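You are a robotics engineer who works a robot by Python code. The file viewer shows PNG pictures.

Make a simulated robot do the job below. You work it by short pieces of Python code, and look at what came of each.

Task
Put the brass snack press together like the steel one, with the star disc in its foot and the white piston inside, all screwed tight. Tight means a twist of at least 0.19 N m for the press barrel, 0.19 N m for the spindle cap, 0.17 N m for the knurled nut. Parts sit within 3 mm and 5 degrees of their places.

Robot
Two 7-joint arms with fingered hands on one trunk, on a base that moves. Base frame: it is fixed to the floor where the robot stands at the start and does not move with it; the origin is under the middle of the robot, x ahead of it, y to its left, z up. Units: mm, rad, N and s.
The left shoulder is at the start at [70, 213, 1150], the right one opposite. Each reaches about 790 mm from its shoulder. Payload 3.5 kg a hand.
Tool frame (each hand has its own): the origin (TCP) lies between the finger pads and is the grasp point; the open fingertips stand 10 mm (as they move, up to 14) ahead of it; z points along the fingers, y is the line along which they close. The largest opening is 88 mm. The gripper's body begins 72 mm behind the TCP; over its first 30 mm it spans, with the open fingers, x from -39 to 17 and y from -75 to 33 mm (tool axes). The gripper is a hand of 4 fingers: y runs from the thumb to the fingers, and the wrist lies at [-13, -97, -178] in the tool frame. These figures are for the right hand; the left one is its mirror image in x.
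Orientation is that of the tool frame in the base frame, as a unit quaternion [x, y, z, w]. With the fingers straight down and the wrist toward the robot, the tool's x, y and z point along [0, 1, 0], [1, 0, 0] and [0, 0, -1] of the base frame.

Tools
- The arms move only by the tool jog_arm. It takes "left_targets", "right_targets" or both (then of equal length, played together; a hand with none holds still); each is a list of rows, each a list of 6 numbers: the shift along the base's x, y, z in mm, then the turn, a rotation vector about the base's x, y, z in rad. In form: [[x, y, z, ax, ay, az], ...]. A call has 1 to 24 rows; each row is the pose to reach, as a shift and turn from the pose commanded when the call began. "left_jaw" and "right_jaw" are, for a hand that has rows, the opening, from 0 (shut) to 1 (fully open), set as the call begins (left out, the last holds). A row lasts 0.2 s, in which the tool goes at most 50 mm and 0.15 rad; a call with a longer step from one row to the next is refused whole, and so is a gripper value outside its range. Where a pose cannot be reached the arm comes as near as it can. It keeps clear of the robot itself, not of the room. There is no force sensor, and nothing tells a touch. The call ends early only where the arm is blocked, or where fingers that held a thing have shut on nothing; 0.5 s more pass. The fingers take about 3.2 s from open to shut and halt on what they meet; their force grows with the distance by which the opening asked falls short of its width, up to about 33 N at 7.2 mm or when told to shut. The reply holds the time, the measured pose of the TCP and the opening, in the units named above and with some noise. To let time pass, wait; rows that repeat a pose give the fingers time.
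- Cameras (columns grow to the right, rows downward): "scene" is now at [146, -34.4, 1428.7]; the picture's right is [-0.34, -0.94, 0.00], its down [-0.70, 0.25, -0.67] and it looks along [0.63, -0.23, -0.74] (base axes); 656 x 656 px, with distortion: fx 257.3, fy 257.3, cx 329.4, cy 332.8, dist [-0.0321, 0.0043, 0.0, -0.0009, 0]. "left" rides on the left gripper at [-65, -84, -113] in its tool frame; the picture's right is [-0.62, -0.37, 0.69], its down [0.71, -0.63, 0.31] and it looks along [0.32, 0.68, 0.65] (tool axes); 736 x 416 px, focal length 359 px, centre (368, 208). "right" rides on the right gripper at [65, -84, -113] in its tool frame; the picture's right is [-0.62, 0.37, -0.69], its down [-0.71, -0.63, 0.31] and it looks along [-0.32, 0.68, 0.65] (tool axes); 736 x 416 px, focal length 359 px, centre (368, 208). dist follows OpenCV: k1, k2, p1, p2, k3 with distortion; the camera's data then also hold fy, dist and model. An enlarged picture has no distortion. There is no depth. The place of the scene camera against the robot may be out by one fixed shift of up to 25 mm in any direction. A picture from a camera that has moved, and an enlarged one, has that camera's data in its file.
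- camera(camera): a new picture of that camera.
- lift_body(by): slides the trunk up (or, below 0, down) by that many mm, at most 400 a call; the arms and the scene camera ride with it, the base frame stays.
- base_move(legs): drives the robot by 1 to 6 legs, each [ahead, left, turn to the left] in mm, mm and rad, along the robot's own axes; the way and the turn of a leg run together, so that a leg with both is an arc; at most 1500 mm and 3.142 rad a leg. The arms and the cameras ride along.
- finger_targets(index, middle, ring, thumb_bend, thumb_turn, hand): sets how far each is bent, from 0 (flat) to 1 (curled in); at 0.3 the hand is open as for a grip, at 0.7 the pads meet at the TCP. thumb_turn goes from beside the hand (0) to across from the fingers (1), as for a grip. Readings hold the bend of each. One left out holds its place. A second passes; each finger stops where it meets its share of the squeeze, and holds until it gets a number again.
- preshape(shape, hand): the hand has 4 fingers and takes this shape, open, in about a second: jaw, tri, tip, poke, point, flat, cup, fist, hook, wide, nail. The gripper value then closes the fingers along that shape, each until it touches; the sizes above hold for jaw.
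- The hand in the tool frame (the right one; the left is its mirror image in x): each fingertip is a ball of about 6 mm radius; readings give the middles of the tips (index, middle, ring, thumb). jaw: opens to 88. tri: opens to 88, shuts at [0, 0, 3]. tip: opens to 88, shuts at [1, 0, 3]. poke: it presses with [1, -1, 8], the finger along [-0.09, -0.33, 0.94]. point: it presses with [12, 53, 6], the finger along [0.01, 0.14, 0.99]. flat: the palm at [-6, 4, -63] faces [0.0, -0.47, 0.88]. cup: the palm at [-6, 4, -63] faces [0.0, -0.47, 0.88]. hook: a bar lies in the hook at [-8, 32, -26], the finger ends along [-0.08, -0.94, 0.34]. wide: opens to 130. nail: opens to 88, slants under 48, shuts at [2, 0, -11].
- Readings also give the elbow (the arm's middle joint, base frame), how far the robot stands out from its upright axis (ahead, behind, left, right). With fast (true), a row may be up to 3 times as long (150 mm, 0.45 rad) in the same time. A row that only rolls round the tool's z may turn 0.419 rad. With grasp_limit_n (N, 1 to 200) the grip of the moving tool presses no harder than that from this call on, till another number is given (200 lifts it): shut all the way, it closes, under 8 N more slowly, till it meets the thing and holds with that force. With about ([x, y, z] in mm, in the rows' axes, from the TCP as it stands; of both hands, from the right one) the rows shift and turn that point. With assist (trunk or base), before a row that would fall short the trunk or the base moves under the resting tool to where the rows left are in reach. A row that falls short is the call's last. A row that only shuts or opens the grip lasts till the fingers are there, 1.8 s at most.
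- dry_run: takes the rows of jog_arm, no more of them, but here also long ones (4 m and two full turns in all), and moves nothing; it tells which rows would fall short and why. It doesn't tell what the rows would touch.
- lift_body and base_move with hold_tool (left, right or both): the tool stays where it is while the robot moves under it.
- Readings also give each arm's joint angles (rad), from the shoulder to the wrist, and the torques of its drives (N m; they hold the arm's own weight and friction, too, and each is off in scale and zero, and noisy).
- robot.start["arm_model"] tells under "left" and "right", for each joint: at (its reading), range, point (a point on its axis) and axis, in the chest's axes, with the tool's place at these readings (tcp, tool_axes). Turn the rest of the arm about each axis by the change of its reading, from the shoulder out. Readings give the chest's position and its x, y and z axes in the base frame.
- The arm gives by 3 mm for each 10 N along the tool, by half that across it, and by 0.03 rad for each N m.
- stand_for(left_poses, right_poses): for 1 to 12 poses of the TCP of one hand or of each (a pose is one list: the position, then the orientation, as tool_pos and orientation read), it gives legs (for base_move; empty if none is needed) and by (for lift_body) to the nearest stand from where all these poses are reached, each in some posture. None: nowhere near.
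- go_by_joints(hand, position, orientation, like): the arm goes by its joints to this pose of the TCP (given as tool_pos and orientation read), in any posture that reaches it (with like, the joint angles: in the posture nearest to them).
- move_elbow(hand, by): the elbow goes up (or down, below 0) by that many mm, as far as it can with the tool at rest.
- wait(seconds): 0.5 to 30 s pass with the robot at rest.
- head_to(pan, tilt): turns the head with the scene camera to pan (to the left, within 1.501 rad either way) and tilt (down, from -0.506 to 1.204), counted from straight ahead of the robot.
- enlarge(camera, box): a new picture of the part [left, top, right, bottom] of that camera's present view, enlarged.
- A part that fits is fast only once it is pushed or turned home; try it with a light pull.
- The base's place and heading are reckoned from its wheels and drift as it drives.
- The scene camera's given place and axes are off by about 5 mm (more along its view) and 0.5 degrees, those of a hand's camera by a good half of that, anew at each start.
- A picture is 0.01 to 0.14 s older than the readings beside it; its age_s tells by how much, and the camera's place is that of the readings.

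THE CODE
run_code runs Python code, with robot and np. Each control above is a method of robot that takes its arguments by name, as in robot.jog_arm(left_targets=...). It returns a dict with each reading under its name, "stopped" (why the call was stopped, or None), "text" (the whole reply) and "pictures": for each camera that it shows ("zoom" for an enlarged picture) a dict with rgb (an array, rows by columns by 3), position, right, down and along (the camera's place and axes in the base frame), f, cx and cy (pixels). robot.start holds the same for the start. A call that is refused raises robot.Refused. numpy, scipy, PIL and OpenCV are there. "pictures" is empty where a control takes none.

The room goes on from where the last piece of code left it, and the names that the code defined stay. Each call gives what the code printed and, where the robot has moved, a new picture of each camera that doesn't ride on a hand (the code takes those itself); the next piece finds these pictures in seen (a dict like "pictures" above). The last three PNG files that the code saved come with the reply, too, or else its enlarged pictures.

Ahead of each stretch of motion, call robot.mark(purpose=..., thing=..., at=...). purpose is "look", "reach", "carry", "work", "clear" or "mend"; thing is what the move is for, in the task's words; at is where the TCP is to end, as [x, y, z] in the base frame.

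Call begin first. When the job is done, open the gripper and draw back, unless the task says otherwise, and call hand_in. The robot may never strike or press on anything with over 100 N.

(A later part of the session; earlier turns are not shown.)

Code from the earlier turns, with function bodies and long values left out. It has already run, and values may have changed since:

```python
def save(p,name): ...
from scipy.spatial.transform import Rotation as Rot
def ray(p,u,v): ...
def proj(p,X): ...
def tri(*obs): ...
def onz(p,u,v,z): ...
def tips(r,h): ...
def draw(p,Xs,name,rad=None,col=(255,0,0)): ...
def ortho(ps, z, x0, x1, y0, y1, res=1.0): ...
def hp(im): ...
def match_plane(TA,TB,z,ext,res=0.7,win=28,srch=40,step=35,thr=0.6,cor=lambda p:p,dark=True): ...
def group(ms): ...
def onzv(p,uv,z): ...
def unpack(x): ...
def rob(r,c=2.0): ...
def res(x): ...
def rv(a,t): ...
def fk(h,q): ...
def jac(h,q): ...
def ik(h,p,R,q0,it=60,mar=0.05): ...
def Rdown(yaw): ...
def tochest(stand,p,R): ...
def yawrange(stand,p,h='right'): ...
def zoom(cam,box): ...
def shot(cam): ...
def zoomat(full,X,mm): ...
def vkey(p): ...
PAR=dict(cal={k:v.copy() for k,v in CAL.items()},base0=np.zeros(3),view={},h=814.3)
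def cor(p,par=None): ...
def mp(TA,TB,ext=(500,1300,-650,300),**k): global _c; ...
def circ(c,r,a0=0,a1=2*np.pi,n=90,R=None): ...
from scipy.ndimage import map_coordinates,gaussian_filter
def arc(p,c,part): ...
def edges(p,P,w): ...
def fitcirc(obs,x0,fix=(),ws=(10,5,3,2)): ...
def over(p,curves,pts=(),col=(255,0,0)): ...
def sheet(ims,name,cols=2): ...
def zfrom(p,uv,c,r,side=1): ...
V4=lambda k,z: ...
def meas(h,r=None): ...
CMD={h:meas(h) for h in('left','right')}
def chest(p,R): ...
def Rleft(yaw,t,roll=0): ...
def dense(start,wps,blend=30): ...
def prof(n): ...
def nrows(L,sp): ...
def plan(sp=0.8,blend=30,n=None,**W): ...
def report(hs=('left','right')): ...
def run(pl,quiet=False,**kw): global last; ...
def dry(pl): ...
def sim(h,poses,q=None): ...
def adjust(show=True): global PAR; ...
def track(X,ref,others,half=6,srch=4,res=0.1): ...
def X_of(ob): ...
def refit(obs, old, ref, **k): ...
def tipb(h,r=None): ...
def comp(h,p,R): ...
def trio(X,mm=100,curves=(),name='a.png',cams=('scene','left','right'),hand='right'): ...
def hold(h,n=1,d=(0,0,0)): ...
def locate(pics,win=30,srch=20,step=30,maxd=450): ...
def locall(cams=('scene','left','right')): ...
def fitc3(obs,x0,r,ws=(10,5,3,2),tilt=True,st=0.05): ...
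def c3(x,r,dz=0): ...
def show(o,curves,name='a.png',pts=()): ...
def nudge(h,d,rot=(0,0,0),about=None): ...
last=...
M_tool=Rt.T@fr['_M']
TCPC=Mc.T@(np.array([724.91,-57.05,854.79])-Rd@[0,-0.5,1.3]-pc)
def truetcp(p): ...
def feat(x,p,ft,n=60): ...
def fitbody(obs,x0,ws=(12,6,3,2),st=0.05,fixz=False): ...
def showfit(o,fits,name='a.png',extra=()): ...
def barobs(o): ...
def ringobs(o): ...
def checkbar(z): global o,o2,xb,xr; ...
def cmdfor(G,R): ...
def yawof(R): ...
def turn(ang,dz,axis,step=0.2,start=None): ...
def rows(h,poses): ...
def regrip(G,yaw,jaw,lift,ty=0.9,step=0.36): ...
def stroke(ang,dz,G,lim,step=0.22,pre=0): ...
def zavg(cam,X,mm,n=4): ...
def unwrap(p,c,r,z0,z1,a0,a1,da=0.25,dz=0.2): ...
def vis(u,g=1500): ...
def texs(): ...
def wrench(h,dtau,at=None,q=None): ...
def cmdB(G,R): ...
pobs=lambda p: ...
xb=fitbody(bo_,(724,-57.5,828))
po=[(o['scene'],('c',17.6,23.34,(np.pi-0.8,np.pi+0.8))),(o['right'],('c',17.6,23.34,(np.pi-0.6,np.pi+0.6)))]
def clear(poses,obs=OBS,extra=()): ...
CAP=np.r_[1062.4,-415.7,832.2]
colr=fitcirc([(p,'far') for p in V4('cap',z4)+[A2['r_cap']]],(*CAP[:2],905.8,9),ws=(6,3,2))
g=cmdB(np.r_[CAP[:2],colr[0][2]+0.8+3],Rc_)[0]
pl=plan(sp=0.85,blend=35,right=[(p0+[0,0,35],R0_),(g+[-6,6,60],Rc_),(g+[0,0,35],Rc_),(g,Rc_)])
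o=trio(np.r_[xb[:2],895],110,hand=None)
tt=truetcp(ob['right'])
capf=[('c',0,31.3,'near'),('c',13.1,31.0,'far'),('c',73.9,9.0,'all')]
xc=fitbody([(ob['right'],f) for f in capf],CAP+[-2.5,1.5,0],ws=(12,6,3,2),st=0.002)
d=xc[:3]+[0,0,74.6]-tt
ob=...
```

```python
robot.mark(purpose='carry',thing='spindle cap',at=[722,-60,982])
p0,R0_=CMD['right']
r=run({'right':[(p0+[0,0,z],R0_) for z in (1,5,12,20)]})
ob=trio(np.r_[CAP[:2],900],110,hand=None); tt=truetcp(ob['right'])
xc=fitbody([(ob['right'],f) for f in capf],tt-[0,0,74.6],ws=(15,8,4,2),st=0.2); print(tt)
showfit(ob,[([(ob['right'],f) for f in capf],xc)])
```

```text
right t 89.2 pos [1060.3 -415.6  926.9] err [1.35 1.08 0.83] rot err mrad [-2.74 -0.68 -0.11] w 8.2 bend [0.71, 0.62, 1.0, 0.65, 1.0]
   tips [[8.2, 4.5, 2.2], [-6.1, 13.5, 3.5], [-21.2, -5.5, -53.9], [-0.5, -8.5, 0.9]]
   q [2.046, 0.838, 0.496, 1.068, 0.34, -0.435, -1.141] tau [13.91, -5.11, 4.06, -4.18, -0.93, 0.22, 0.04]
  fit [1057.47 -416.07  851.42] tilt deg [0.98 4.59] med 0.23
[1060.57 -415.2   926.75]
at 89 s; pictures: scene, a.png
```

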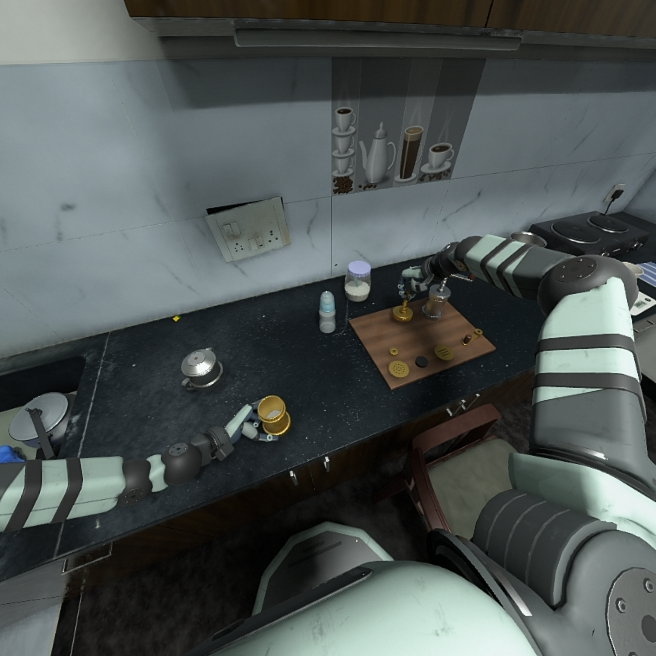

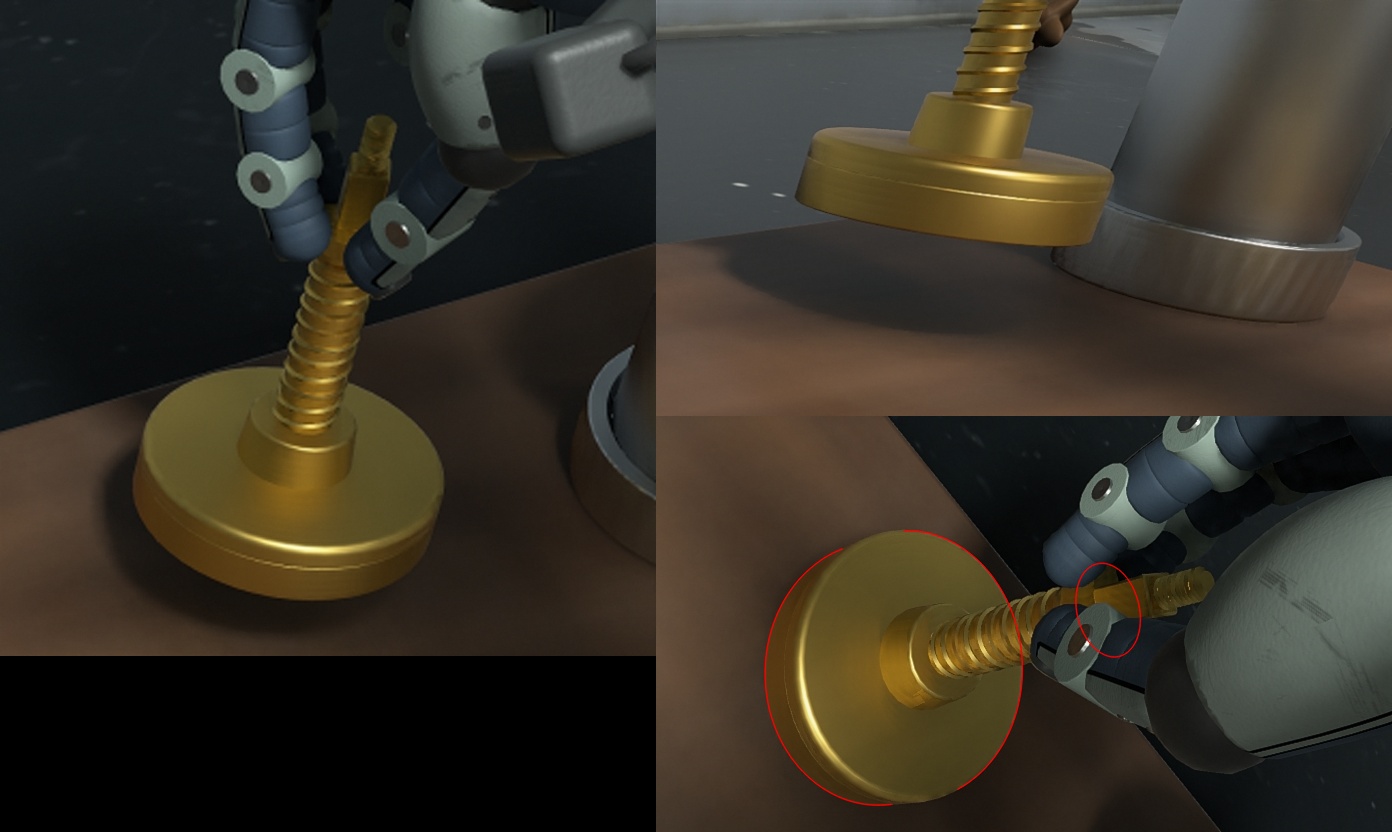

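```python
def inhand(x,tt):
    R=meas('right')[1]; return R.T@(x[:3]-tt),R.T@Rot.from_rotvec([x[3],x[4],0]).as_matrix()[:,2]
def place(pos,off,ax,yaw):
    R=Rdown(np.radians(yaw)); a=R@ax; v=np.cross(a,[0,0,1]); R=Rot.from_rotvec(v/np.linalg.norm(v)*np.arcsin(np.linalg.norm(v))).as_matrix()@R
    return cmdfor(np.array(pos)-R@off,R)
off,ax=inhand(xc,tt); print(off,ax)
g,Rg=place(np.r_[xb[:2],920],off,ax,195); p0,R0_=CMD['right']
Rm1=rv([0,0,1],0.25)@R0_; Rm2=rv([0,0,1],-0.15)@Rg
pl=plan(sp=0.93,blend=40,right=[(p0+[-25,20,55],Rm1),(g+[14,-14,22],Rm2),(g,Rg)]); print(len(pl['right']),clear(pl['right'],extra=[((0,0,68),33)])); d=dry(pl)
if 'every row is in reach' in d['text'] and len(pl['right'])<=24:
    r=run(pl)
    def checkcap(x0,name='a.png',bar=True):
        global o,xc,xb,tt
        o=trio(np.r_[xb[:2],935],130,hand=None); locall(); tt=truetcp(o['right'])
        co=[(o['right'],f) for f in capf]+[(o['left'],capf[0]),(o['scene'],capf[0])]+[(o['left'],('s',1,11,31.3,s)) for s in(1,-1)]
        bo=[(o[c],ft) for c in('scene','left','right') for ft in (('c',69.6,30.3,'near'),('s',30,62,26.95,1),('s',30,62,26.95,-1))]
        xc=fitbody(co,x0,ws=(20,10,5,3,2),st=0.2); xb=fitbody(bo,np.r_[xb[:2],827.9],ws=(6,4,2),st=0.02,fixz=True)
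        showfit(o,[(co,xc),(bo,xb)],name); print('tcp',tt,'inhand',inhand(xc,tt))
    checkcap(np.r_[xb[:2],920])
```

```text
[ 0.9  -3.09 75.32] [-0.06  0.06 -1.  ]
24 {'steel': 47, 'steelsp': 51, 'bottle': 92, 'jar': 98, 'kettle': 176, 'steelknob': 84}
every row is in reach
right fingertips at the last pose, as now bent (base frame): [[723.0, -72.0, 994.0], [710.0, -60.0, 993.0], [729.0, -44.0, 1051.0], [735.0, -61.0, 995.0]]
STOPPED stopped in row 5 (right hand): the held thing left the tool; the commanded pose is now the measured one 
 time: 90.7
left_tool_pos: [720.3, -57.3, 833.7]
left_orientation: [0.605, 0.648, -0.302, 0.35]
left_grip_width: 55.9
left_shape: tri
left_bend: [0.4, 0.42, 1.0, 0.52, 1.0]
left_fingertips: [[-5.5, 36.0, 5.1], [6.8, 35.9, 3.6], [20.9, -2.7, -55.1], [0.1, -33.7, 2.6]]
left_joint angles: [1.564, 0.614, 0.627, 1.972, -0.51, 0.258, -0.67]
left_joint torques: [12.06, 0.32, 3.59, 2.2, -0.93, 0.01, 0.13]

right t 90.7 pos [1013.2 -372.8  984.4] err [ 287.78 -309.46  -10.75] rot err mrad [ -107.38    22.58 -2509.49] w 0.0 bend [0.72, 0.7, 0.97, 0.74, 1.0]
   tips [[7.4, -1.7, 2.3], [-7.7, 6.7, 2.1], [-21.4, -5.6, -49.3], [0.5, 2.3, -0.4]]
   q [2.265, 0.859, 0.449, 1.229, 0.38, -0.649, -1.41] tau [12.67, -6.51, 4.15, -3.42, -0.7, -0.01, 0.05]
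scene 571 corr [ 0.63  0.62 -0.91  0.26  0.21  0.53] world [-1.08 -0.62  0.26] med 0.01719226985304827
left 68 corr [-1.1   0.21 -0.31 -0.06  1.69 -1.26] world [-0.03  1.16 -0.08] med 0.015286162122092538
right 48 corr [ 1.44  1.27  2.18 -0.4   2.77  2.73] world [ 2.71 -0.62 -0.82] med 0.01833932856127445
  fit [726.13 -58.29 923.55] tilt deg [ -3.72 -22.71] med 0.46
  fit [724.13 -57.9  827.9 ] tilt deg [-0.47 -0.48] med 0.45
tcp [1015.56 -372.11  984.33] inhand (array([422.12,  62.3 ,  62.33]), array([ 0.34, -0.19, -0.92]))
at 91 s; pictures: scene, a.png
```

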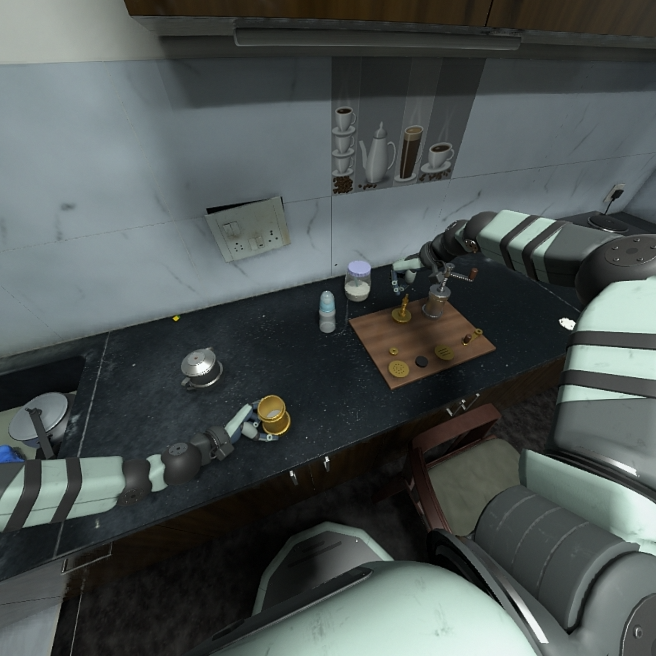

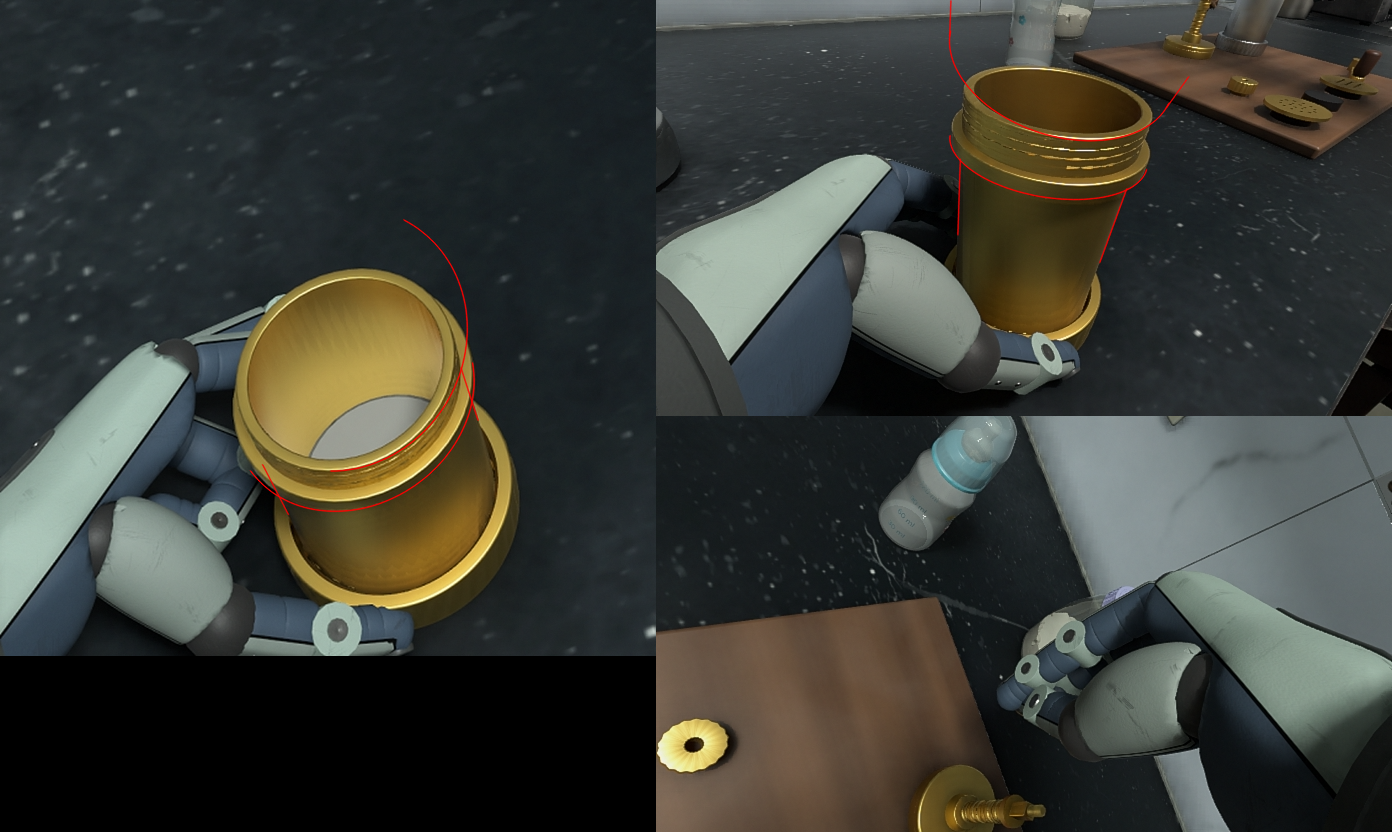

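```python
CMD['right']=meas('right'); print(last['text'][-300:])
A=[];b=[];info=[]
for k,v in PAR['view'].items():
    if k[0]!='right' or k[3]>1150: continue
    al=np.array(k[4:]); a0=Rdown(0)@M_tool[:,2]; yw=np.arctan2(al[1],al[0])-np.arctan2(a0[1],a0[0]); R=Rdown(yw); M=R@M_tool
    c=PAR['cal']['right']+v
    e=M@c[:3]+M@Rot.from_rotvec(c[3:]).as_matrix()@TCPC+R@np.array([65,-84,-113.])   # true tcp - reading
    info.append((np.degrees(yw)%360,k[1],e)); A.append(np.c_[np.eye(2),R[:2,:2]]); b.append(e[:2])
x=np.linalg.lstsq(np.vstack(A),np.concatenate(b),rcond=None)[0]; print('w,t',x)
for (yw,px,e),a in zip(info,A): print(round(yw),px,e,e[:2]-a@x)
ob=trio(np.r_[CAP[:2],880],130,hand=None)
co=[(ob['scene'],f) for f in capf]+[(ob['left'],capf[0]),(ob['left'],('s',1,11,31.3,1)),(ob['left'],('s',1,11,31.3,-1))]+[(ob['right'],f) for f in capf]
xc=fitbody(co,CAP+[3,-2,0],ws=(25,15,8,4,2),st=0.05); showfit(ob,[(co,xc)])
of=trio(truetcp(ob['right']),60,hand=None,name='b.png',cams=('scene','right'))
Rm=meas('right')[1]; tt=truetcp(of['right'])
sheet([over(of[c],[],[np.r_[tt-Rm@np.r_[x[2:],0]+Rm@np.array(t),6] for t in last['right_fingertips']]) for c in ('scene','right')],'b.png')
```

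```text
out: [639.0, 265.0, 444.0, 523.0]
chest position: [323.7, -187.2, 1149.8]
chest axes: [[0.9455, 0.3255, -0.0031], [-0.3255, 0.9455, 0.0006], [0.0031, 0.0005, 1.0]]
head pan, tilt: [-0.346, 0.836]
stopped in row 5 (right hand): the held thing left the tool; the commanded pose is now the measured one
w,t [ 2.45  2.01 -1.02  0.46]
20 789.4 [2.1  1.22 0.05] [-1.12  0.01]
63 625.6 [3.88 1.73 0.5 ] [ 0.32 -0.23]
62 620.6 [ 2.99  2.72 -0.2 ] [-0.57  0.78]
62 619.1 [3.52 2.55 0.19] [-0.04  0.61]
78 920.0 [ 4.07  1.7  -0.42] [ 0.53 -0.53]
195 816.0 [1.03 2.72 1.15] [-0.72 -0.15]
194 821.3 [2.09 2.85 1.53] [ 0.33 -0.04]
194 821.5 [2.21 3.01 0.01] [0.44 0.13]
9 626.4 [3.04 1.39 0.12] [-0.02  0.31]
195 820.4 [1.57 3.04 0.1 ] [-0.17  0.17]
10 628.0 [2.65 2.01 1.08] [-0.44  0.92]
0 638.2 [ 3.14  0.96 -0.23] [ 0.23 -0.03]
360 638.3 [2.87 1.84 0.04] [-0.04  0.85]
1 636.4 [2.87 0.68 1.17] [-0.06 -0.32]
0 635.9 [ 3.56 -0.31  0.35] [ 0.66 -1.3 ]
351 648.1 [3.05 0.65 0.81] [ 0.31 -0.28]
95 661.0 [3.53 2.04 0.18] [ 0.11 -0.51]
95 664.0 [2.47 2.93 0.58] [-0.95  0.37]
95 661.1 [4.41 2.51 0.96] [ 0.99 -0.05]
95 663.6 [3.14 2.55 0.31] [-0.28 -0.01]
51 908.4 [ 4.01  1.04 -0.23] [ 0.49 -0.69]
  fit [1066.88 -417.9   832.16] tilt deg [-0.02  0.01] med 0.57
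at 91 s; pictures: a.png, b.png
```

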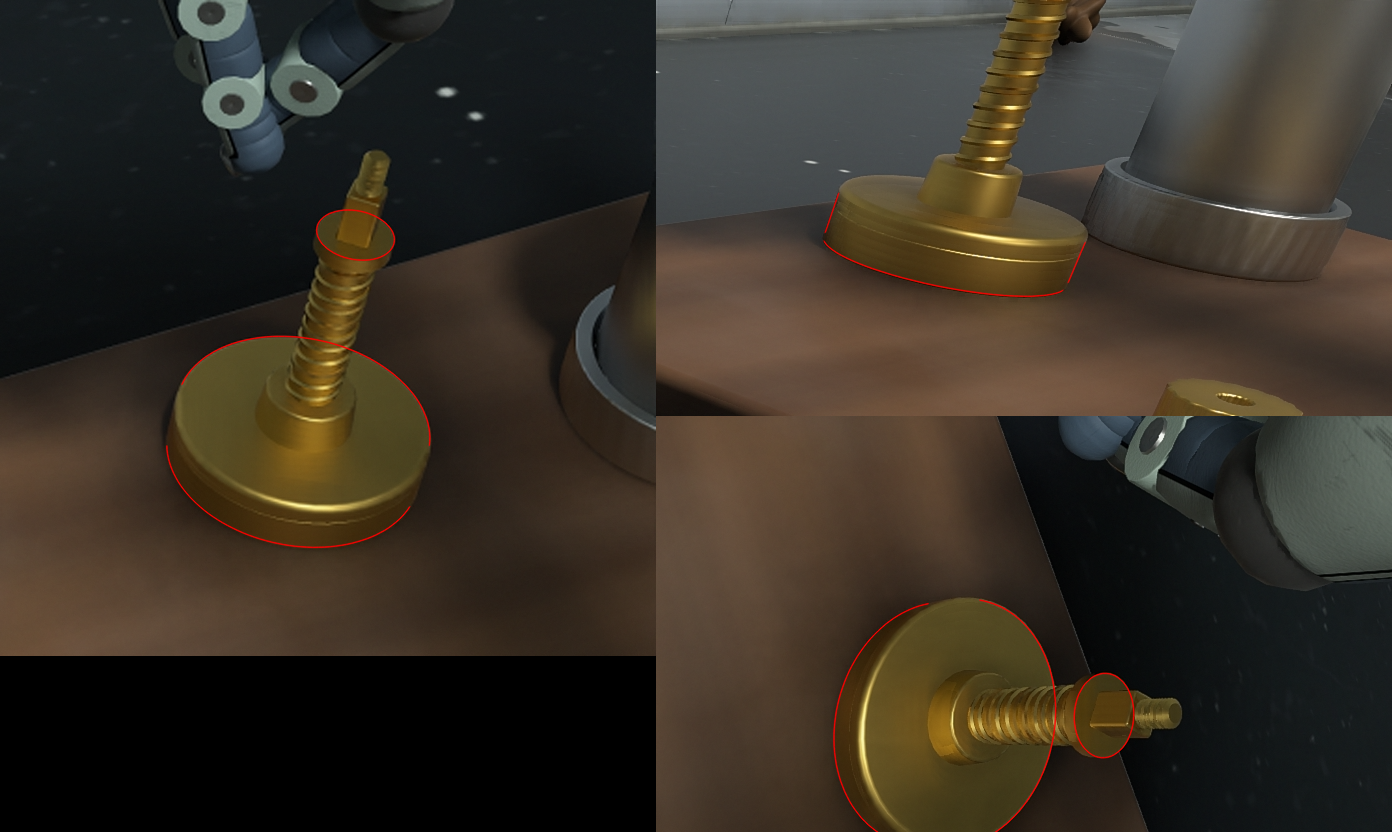

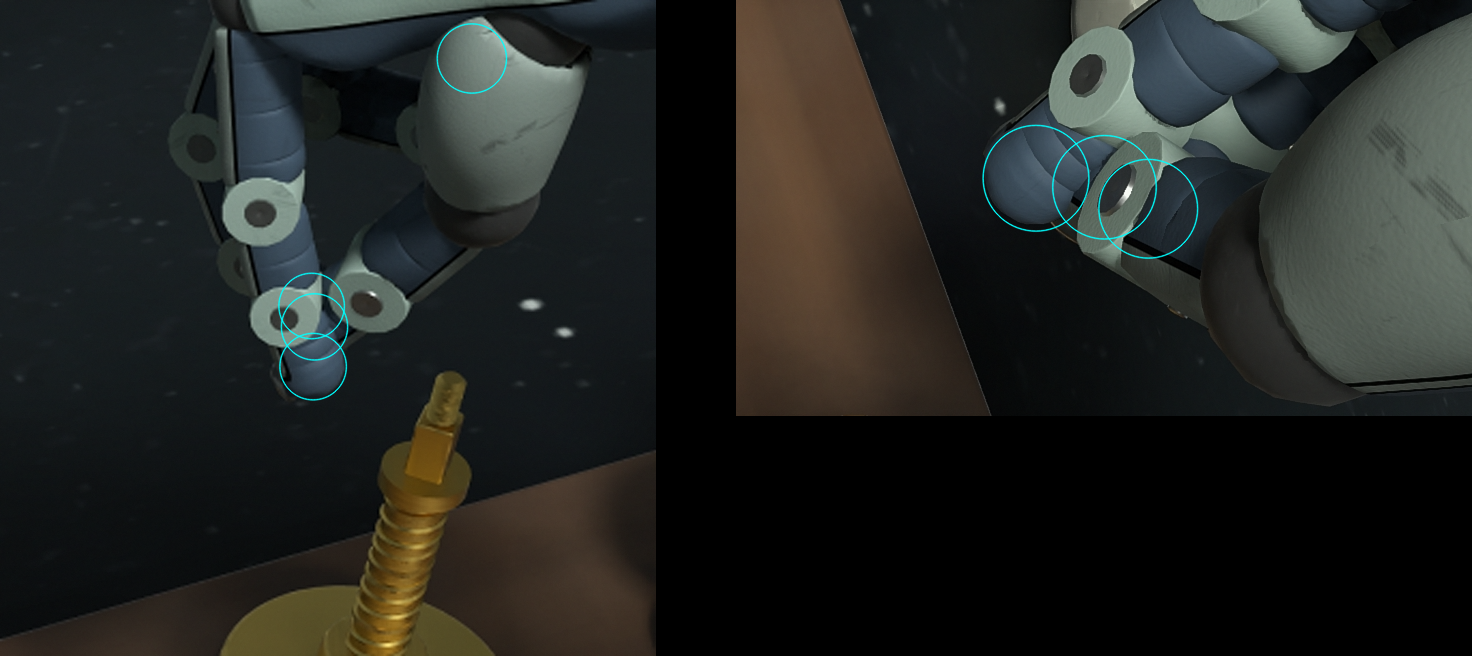

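```python
TCPC=TCPC-M_tool.T@np.r_[x[2:],0]; W0=np.array([2.45,2.0,0.3]); W1=W0.copy(); T0=np.zeros(3)
CAP=xc[:3].copy()
Rc_=Rdown(np.radians(36)); g=cmdB(CAP+[0,0,68],Rc_)[0]; p0,R0_=CMD['right']
pl=plan(sp=0.42,blend=30,right=[(g+[0,0,68],Rc_),(g,Rc_)]); print(len(pl['right']),clear(pl['right'])); d=dry(pl)
if 'every row is in reach' in d['text']:
    robot.mark(purpose='mend',thing='spindle cap',at=[float(v) for v in g-[0,0,3]])
    r=run(pl,right_jaw=0.36)
    ob=trio(np.r_[CAP[:2],880],120,hand=None); tt=truetcp(ob['right'])
    xc=fitbody([(ob['right'],f) for f in capf],CAP+[-3.5,1.3,1.5],ws=(12,6,3,2),st=0.002); print(inhand(xc,tt)); showfit(ob,[([(ob['right'],f) for f in capf],xc)])
```

```text
10 {'steel': 47, 'steelsp': 31, 'bottle': 130, 'jar': 95, 'kettle': 470, 'steelknob': 65}
every row is in reach
right fingertips at the last pose, as now bent (base frame): [[1058.0, -415.0, 898.0], [1073.0, -423.0, 898.0], [1071.0, -441.0, 949.0], [1065.0, -419.0, 900.0]]
right t 93.0 pos [1063.4 -421.1  900.3] err [-1.03 -1.2   0.44] rot err mrad [4.51 4.44 4.45] w 31.1 bend [0.55, 0.55, 0.95, 0.55, 1.0]
   tips [[7.8, 21.7, 3.9], [-6.9, 22.1, 4.9], [-20.7, -6.3, -46.3], [0.2, -22.9, 1.6]]
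   q [1.902, 0.82, 0.527, 0.909, 0.227, -0.586, -1.236] tau [13.7, -2.73, 2.96, -3.7, -0.69, 0.19, -0.01]
  fit [1064.06 -416.52  833.29] tilt deg [-0.09  0.02] med 0.24
(array([ 0.78,  1.59, 66.8 ]), array([ 0.01,  0.  , -1.  ]))
at 93 s; pictures: scene, a.png
```

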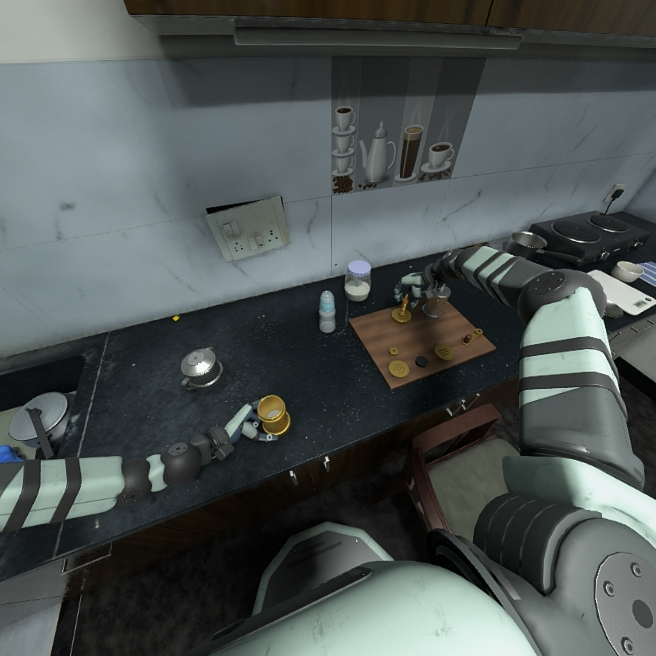

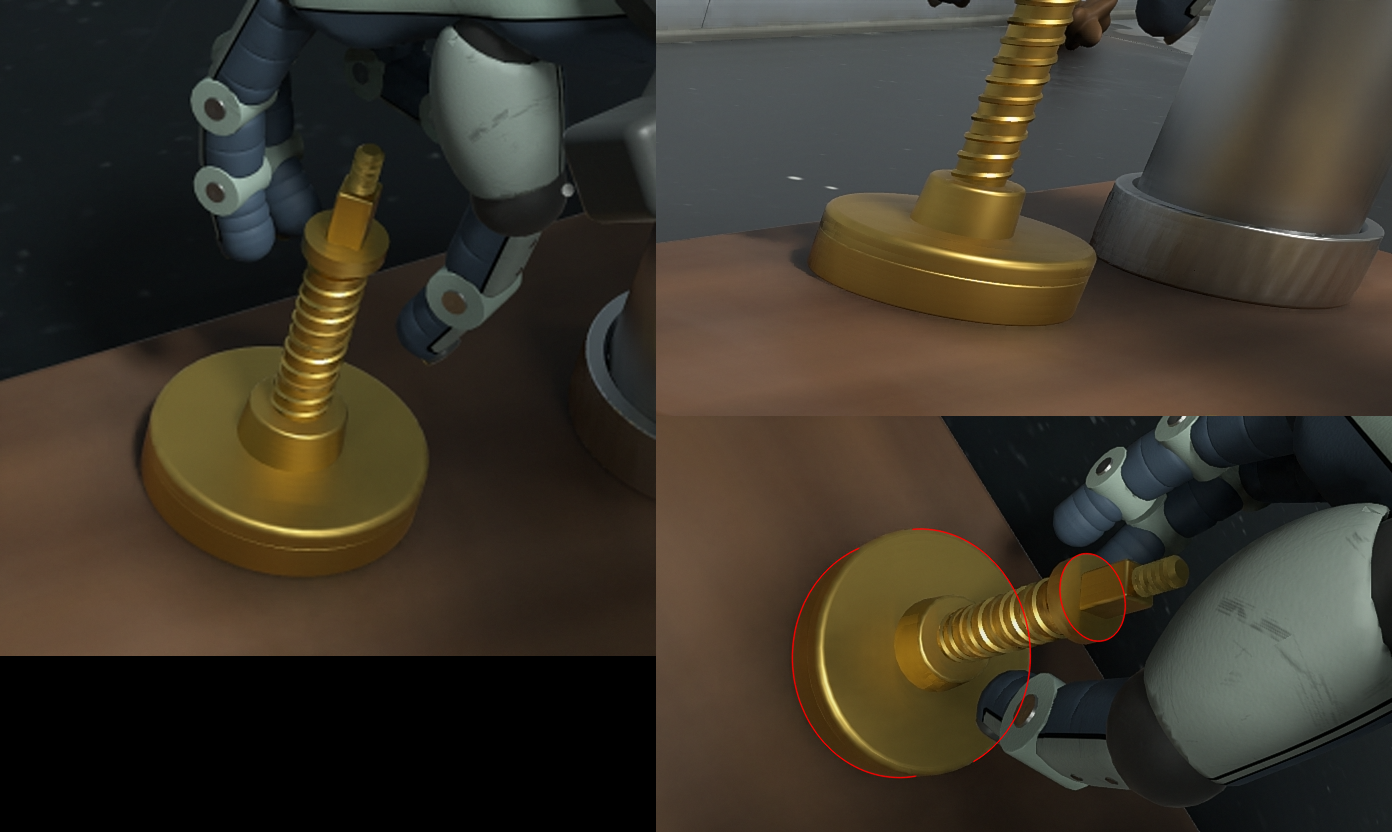

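```python
d=meas('right')[1]@[0.7,0.4,2.0]
r=run(hold('right',3,d),right_jaw=0,grasp_limit_n=6)
def capinhand():
    global ob,tt,xc
    ob=trio(meas('right')[0]-[0,0,15],110,hand=None); tt=truetcp(ob['right'])
    xc=fitbody([(ob['right'],f) for f in capf],tt-[0,0,65],ws=(15,8,4,2),st=0.2); off,ax=inhand(xc,tt); print('bottom',off,'at tips',off+ax*(off[2]-3))
    showfit(ob,[([(ob['right'],f) for f in capf],xc)])
capinhand()
```

```text
right t 94.2 pos [1062.7 -419.2  897.6] err [-1.63 -0.11 -0.26] rot err mrad [4.51 4.44 4.45] w 0.9 bend [0.66, 0.66, 0.95, 0.69, 1.0]
   tips [[8.4, 6.9, 5.3], [-7.4, 9.9, 3.7], [-20.7, -6.3, -46.3], [-0.3, -10.7, 3.5]]
   q [1.899, 0.82, 0.529, 0.915, 0.223, -0.579, -1.234] tau [13.63, -2.42, 2.53, -3.54, -0.44, 0.16, -0.01]
  fit [1064.43 -417.72  833.09] tilt deg [-0.01  0.02] med 0.2
bottom [-0.68  0.29 64.83] at tips [-0.3   0.26  3.  ]
at 94 s; pictures: scene, a.png
```

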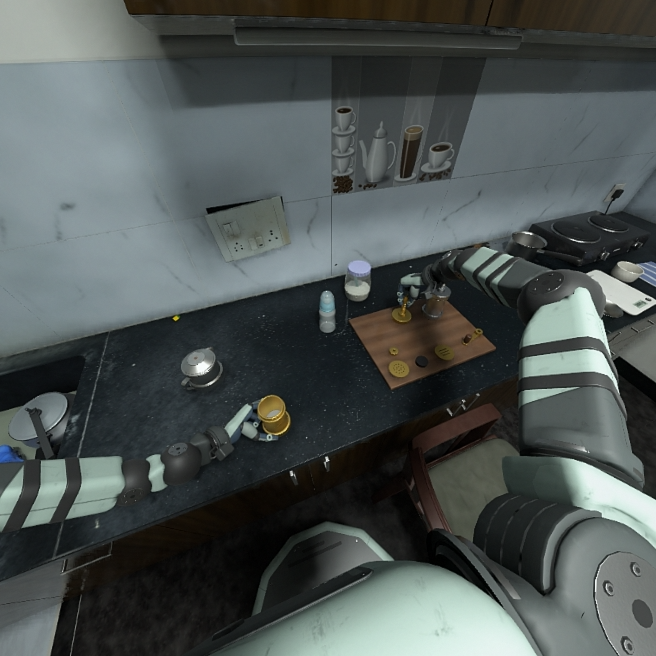

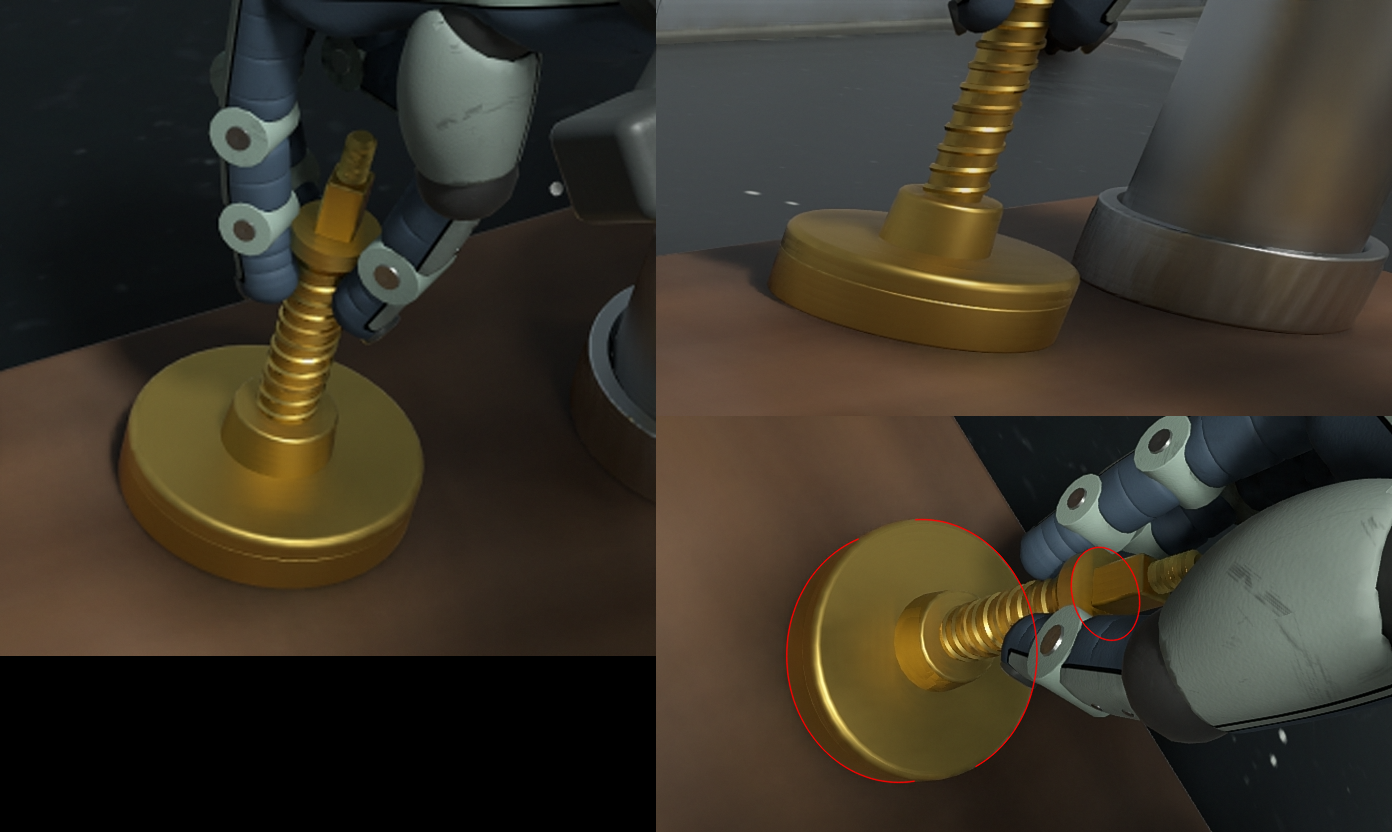

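```python
robot.mark(purpose='carry',thing='spindle cap',at=[721.5,-59.5,975])
p0,R0_=CMD['right']
r=run({'right':[(p0+[0,0,z],R0_) for z in (0.5,1.5,3,4.5,6,7)]})
capinhand()
```

```text
right t 95.9 pos [1063.9 -420.   904.9] err [-0.43 -0.91  0.04] rot err mrad [4.51 4.44 4.45] w 5.1 bend [0.7, 0.67, 1.0, 0.67, 1.0]
   tips [[6.7, 7.2, 3.1], [-6.9, 7.9, 4.3], [-21.2, -3.8, -53.4], [-0.7, -10.3, 1.6]]
   q [1.923, 0.82, 0.518, 0.923, 0.236, -0.585, -1.234] tau [14.56, -4.04, 3.63, -4.45, -0.9, 0.17, 0.06]
  fit [1071.58 -416.23  825.2 ] tilt deg [0.88 6.99] med 0.66
bottom [-3.98  7.32 78.47] at tips [-9.88 13.98  3.53]
at 96 s; pictures: scene, a.png
```

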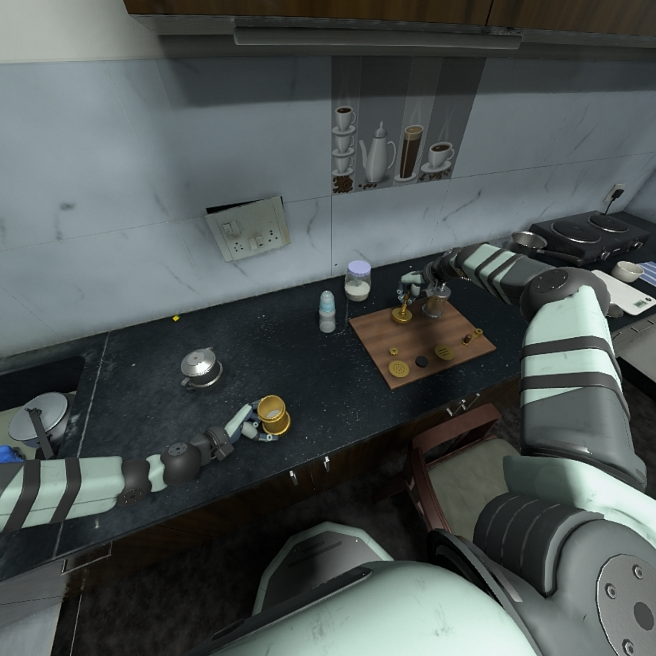

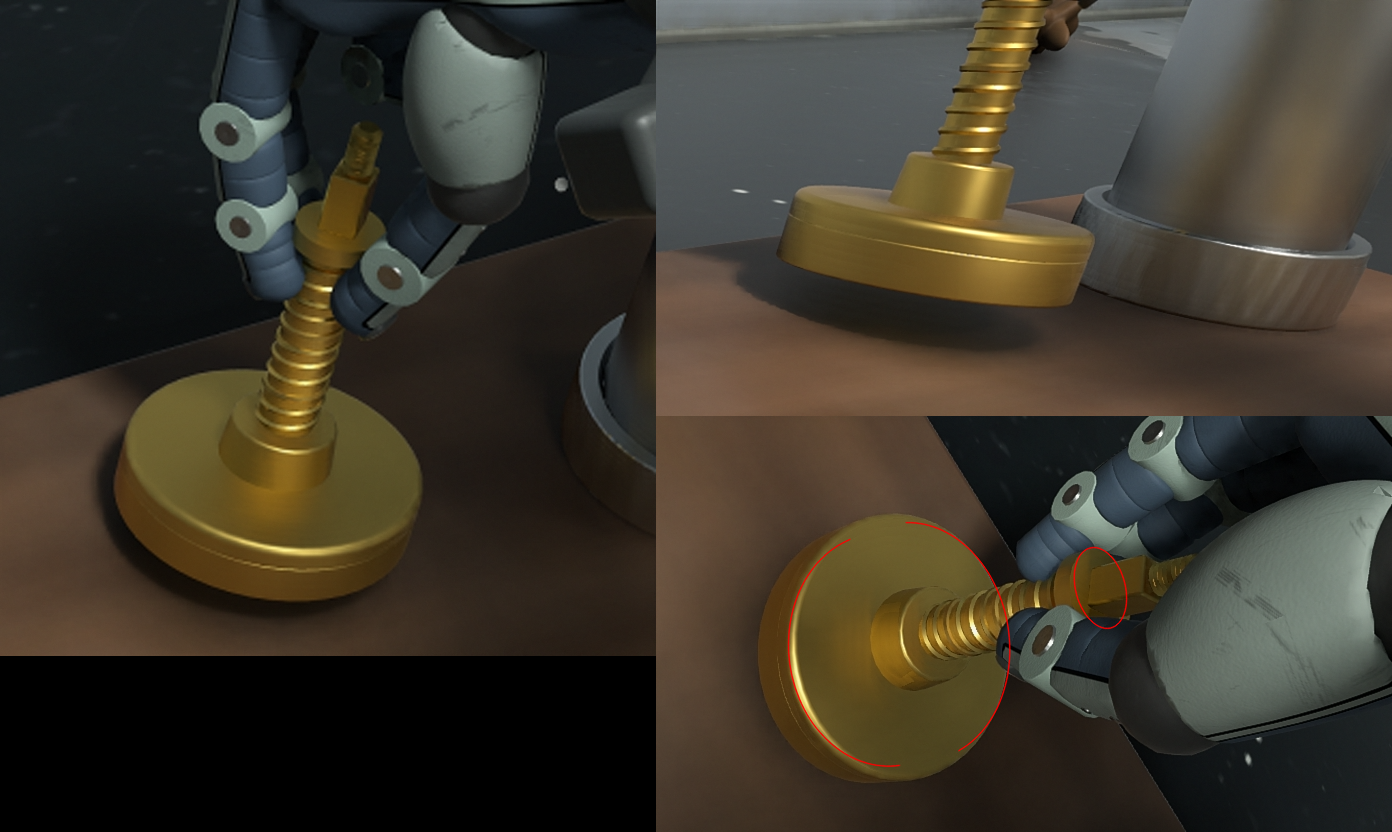

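```python
import io,contextlib
def score(obs,x):
    s=[]
    for p,ft in obs:
        if 'gm' not in p:
            g=gaussian_filter(p['rgb'].astype(float),(1.2,1.2,0)); p['gm']=np.sqrt((np.gradient(g,axis=0)**2+np.gradient(g,axis=1)**2).sum(2))
        c=cor(p); uv=proj(c,feat(x,c,ft)); s.append(np.minimum(map_coordinates(p['gm'],[uv[:,1],uv[:,0]],order=1),4).mean())
    return np.mean(s)
def multifit(obs,x0s,**k):
    best=None
    for x0 in x0s:
        with contextlib.redirect_stdout(io.StringIO()): x=fitbody(obs,x0,**k)
        sc=score(obs,x)
        if best is None or sc>best[0]: best=(sc,x)
    x=best[1]; print('  fit',x[:3],'tilt deg',np.degrees(x[3:]),'score',round(best[0],2)); return x
def hang(tt,L=65): return [np.r_[tt-L*Rot.from_rotvec([a,b,0]).as_matrix()[:,2],a,b] for a in(-0.06,0,0.06) for b in(-0.06,0,0.06)]
co=[(ob['right'],f) for f in capf]; xc=multifit(co,hang(tt),ws=(12,6,3,2),st=0.2)
off,ax=inhand(xc,tt); print('bottom',off,'at tips',off+ax*(off[2]-3),ax); showfit(ob,[(co,xc)])
```

```text
fit [1058.9  -415.84  839.72] tilt deg [1.9 4.8] score 3.49
bottom [ 3.92 -2.69 64.01] at tips [-0.34  0.18  3.22] [-0.07  0.05 -1.  ]
at 96 s; pictures: a.png
```

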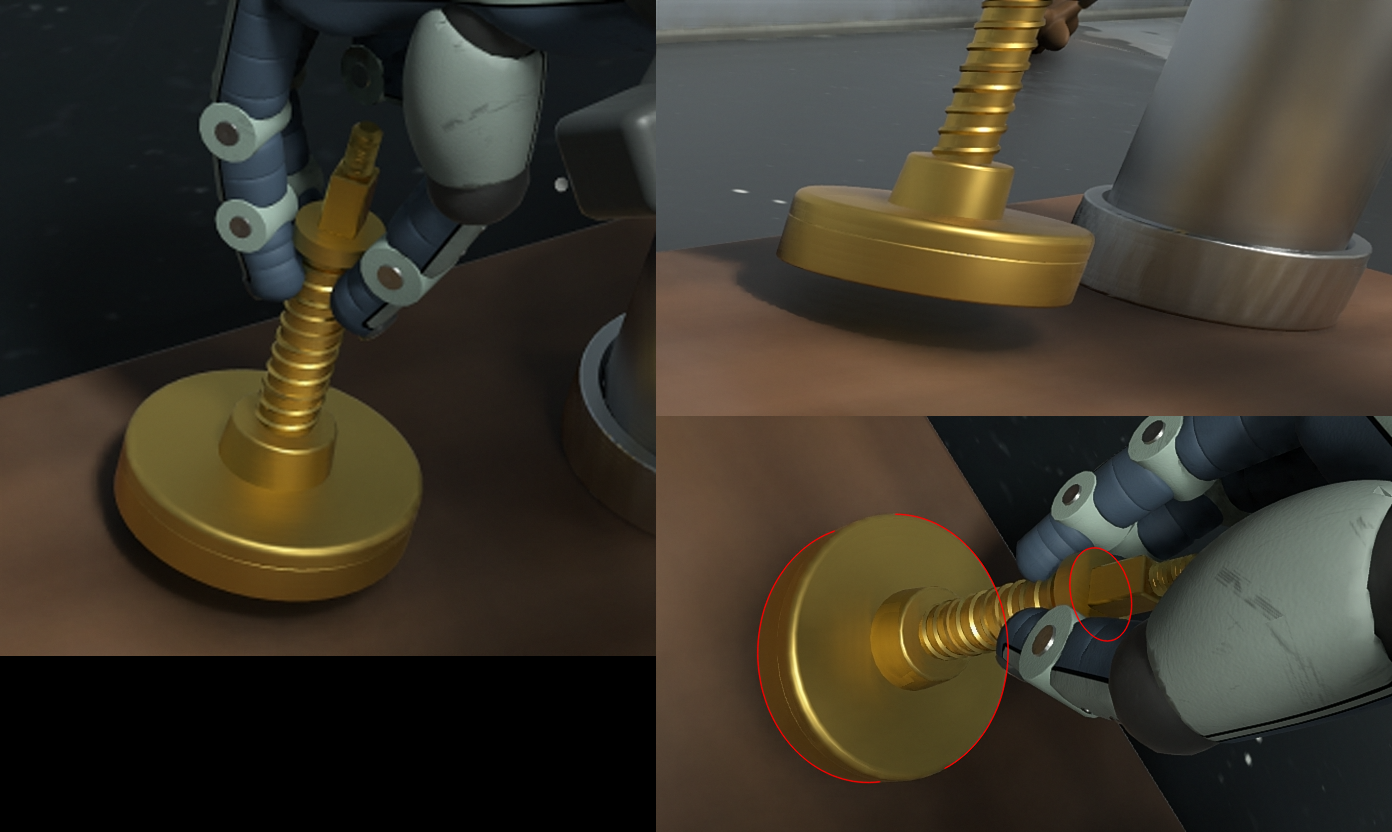

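```python
xb=np.r_[723.85,-57.55,827.9,0,0]
wp=[place(P,off,ax,y) for P,y in (((1040,-395,856),44),((765,-101,938),176),(np.r_[xb[:2],934],191),(np.r_[xb[:2],919],195))]
pl=plan(sp=0.97,blend=30,right=wp); print(len(pl['right']),clear(pl['right'],extra=[((0,0,58),33)])); d=dry(pl)
print(np.array([np.r_[np.hypot(*((p+W0+R@off)[:2]-xb[:2])),(p+W0+R@off)[2]] for p,R in pl['right']]).T)
def checkcap(x0s,name='a.png'):
    global o,xc,xb,tt
    o=trio(np.r_[xb[:2],935],130,hand=None); locall(); tt=truetcp(o['right'])
    co=[(o['right'],f) for f in capf]+[(o['left'],capf[0]),(o['scene'],capf[0])]+[(o['left'],('s',1,11,31.3,s)) for s in(1,-1)]
    bo=[(o[c],ft) for c in('scene','left','right') for ft in (('c',70.1,30.3,'near'),('s',30,62,26.95,1),('s',30,62,26.95,-1))]+[(o[c],('c',8.7,28.65,'near')) for c in('scene','right')]
    xc=multifit(co,hang(tt,64) if x0s is None else x0s,ws=(12,6,3,2),st=0.2); xb=fitbody(bo,np.r_[xb[:2],827.9],ws=(6,4,2),st=0.02,fixz=True)
    showfit(o,[(co,xc),(bo,xb)],name); off,ax=inhand(xc,tt); print('tcp',tt,'inhand',off,ax,'at tips',off+ax*(off[2]-3))
if 'every row is in reach' in d['text'] and len(pl['right'])<=24:
    r=run(pl)
    if not r['stopped']: checkcap(None)
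```

```text
22 {'steel': 45, 'steelsp': 39, 'bottle': 84, 'jar': 95, 'kettle': 174, 'steelknob': 71}
every row is in reach
right fingertips at the last pose, as now bent (base frame): [[716.0, -69.0, 979.0], [711.0, -56.0, 980.0], [723.0, -42.0, 1038.0], [730.0, -58.0, 980.0]]
[[487.36 471.4  441.75 413.29 386.76 361.7  337.78 314.66 292.1  269.87
  247.72 225.45 202.82 179.57 155.43 130.12 103.25  74.41  42.7   10.63
    0.11   0.  ]
 [843.72 851.42 860.21 866.01 871.42 876.52 881.39 886.1  890.69 895.21
  899.72 904.25 908.85 913.59 918.51 923.66 929.14 935.03 936.85 934.24
  925.03 919.  ]]
right t 101.4 pos [719.9 -60.6 984. ] err [-1.97 -0.59  1.12] rot err mrad [-1.54  3.53 -1.88] w 5.1 bend [0.7, 0.68, 1.0, 0.67, 1.0]
   tips [[7.6, 7.2, 3.0], [-7.9, 8.0, 4.3], [-21.4, -4.1, -54.6], [-0.7, -10.3, 1.6]]
   q [2.203, -0.072, 0.517, 1.372, -0.246, -1.464, -2.367] tau [14.68, 3.26, 2.05, -4.21, -0.41, -0.41, 0.03]
scene 372 corr [ 0.26  0.76 -0.65 -0.12  0.56  0.31] world [-1.01 -0.24 -0.02] med 0.019686390961201408
left 72 corr [-0.16 -0.52 -0.85 -0.87  2.27  0.29] world [-0.25  0.35  0.92] med 0.02730562876591242
right 7 corr [ 0.85  3.   -3.02 -4.61 -2.08 -2.76] world [3.2  2.47 1.57] med 0.021879991596796426
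  fit [722.14 -58.56 918.4 ] tilt deg [-0.87 -2.47] score 3.73
  fit [723.93 -57.18 827.9 ] tilt deg [ 0.08 -0.12] med 0.51
tcp [721.37 -58.86 984.19] inhand [ 4.47 -4.16 65.51] [-0.09  0.09 -0.99] at tips [-1.46  1.36  3.53]
at 101 s; pictures: scene, a.png
```

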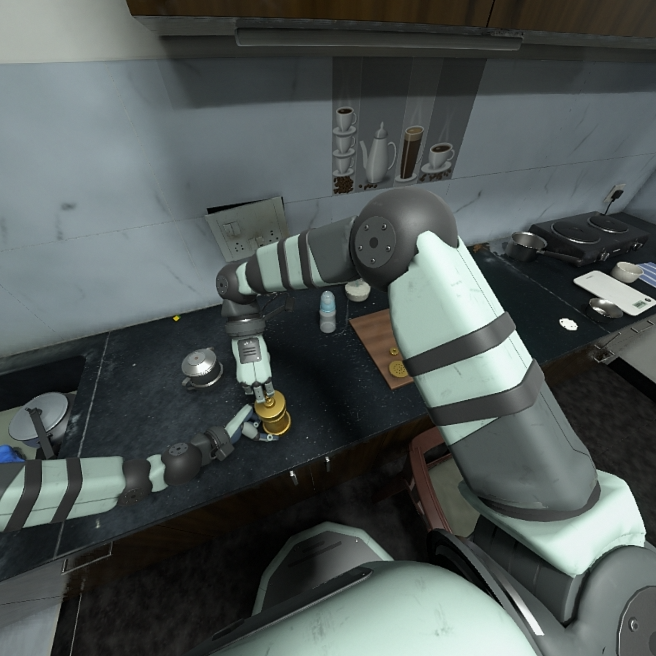

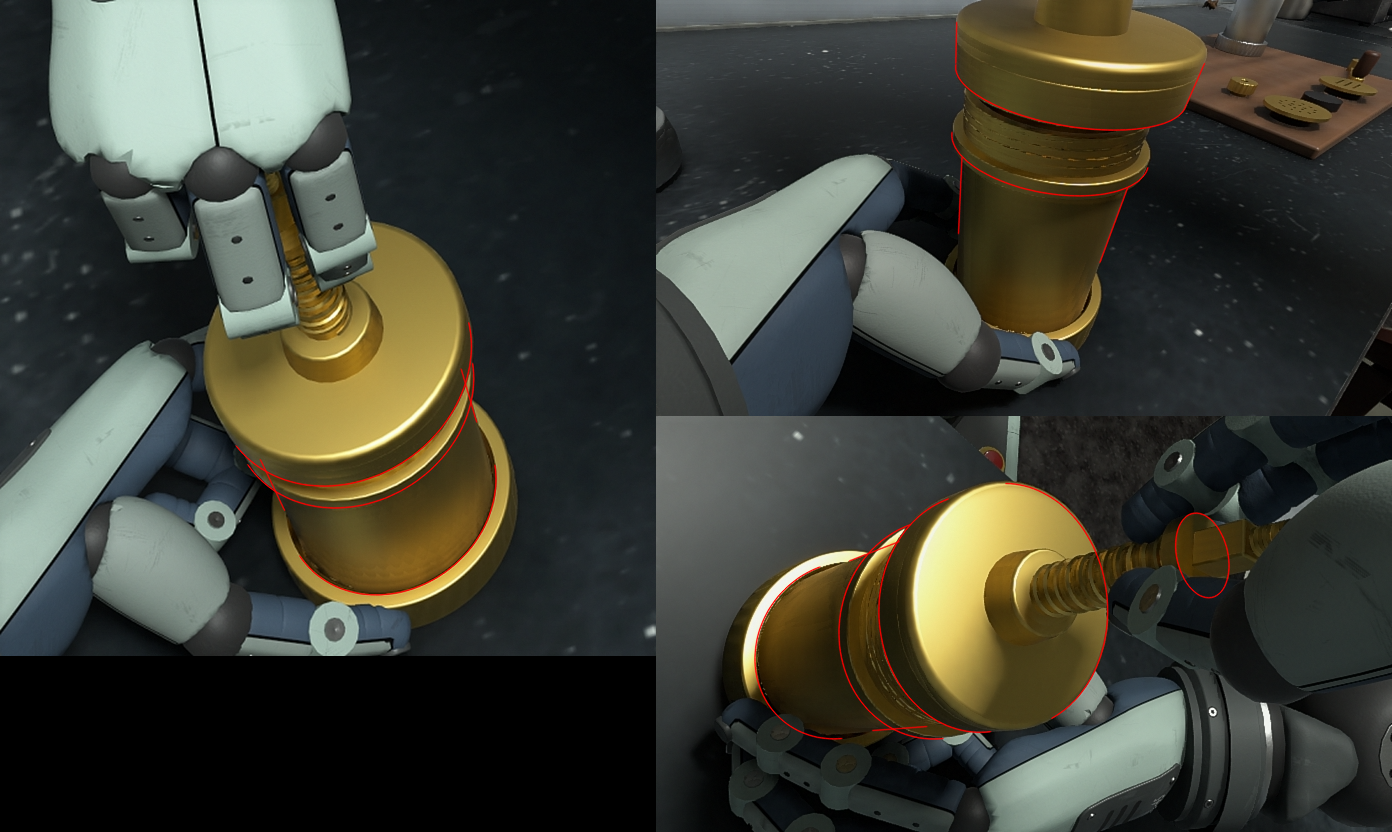

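```python
locate([zoom('right',b) for b in ([0,0,368,208],[0,208,368,416],[100,0,468,208],[0,104,368,312],[368,0,736,208])],win=24,step=16,maxd=500)
tt=truetcp(o['right'])
x1=multifit([(o['right'],f) for f in capf],hang(tt,64),ws=(12,6,3,2),st=0.2); print('right only inhand',inhand(x1,tt))
o2=trio(np.r_[xb[:2],925],85,hand=None)
def capobs(o2): return [(o2['left'],capf[0]),(o2['scene'],capf[0]),(o2['scene'],capf[1]),(o2['left'],capf[1])]+[(o2['left'],('s',1,11,31.3,s)) for s in(1,-1)]
x2=multifit(capobs(o2),[xc,x1],ws=(10,6,3,2),st=0.2); print('left+scene inhand',inhand(x2,tt))
co=capobs(o2)+[(o['right'],f) for f in capf]
x3=multifit(co,[xc,x1,x2],ws=(10,6,3,2),st=0.2); print('all inhand',inhand(x3,tt))
o2['right']=o['right']; showfit(o2,[(co,x3)])
```

```text
right 147 corr [ 0.15  3.96 -2.9  -1.53 -0.4  -1.45] world [3.83 2.99 0.7 ] med 0.025192892159243908
  fit [722.58 -58.94 918.77] tilt deg [-1.02 -1.82] score 3.52
right only inhand (array([ 5.03, -4.15, 64.47]), array([-0.09,  0.08, -0.99]))
  fit [722.31 -58.6  918.07] tilt deg [-1.42 -2.27] score 3.43
left+scene inhand (array([ 4.68, -4.01, 65.21]), array([-0.1 ,  0.08, -0.99]))
  fit [722.3  -58.59 918.1 ] tilt deg [-1.15 -2.33] score 3.45
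all inhand (array([ 4.67, -4.  , 65.18]), array([-0.1 ,  0.08, -0.99]))
at 101 s; pictures: a.png
```

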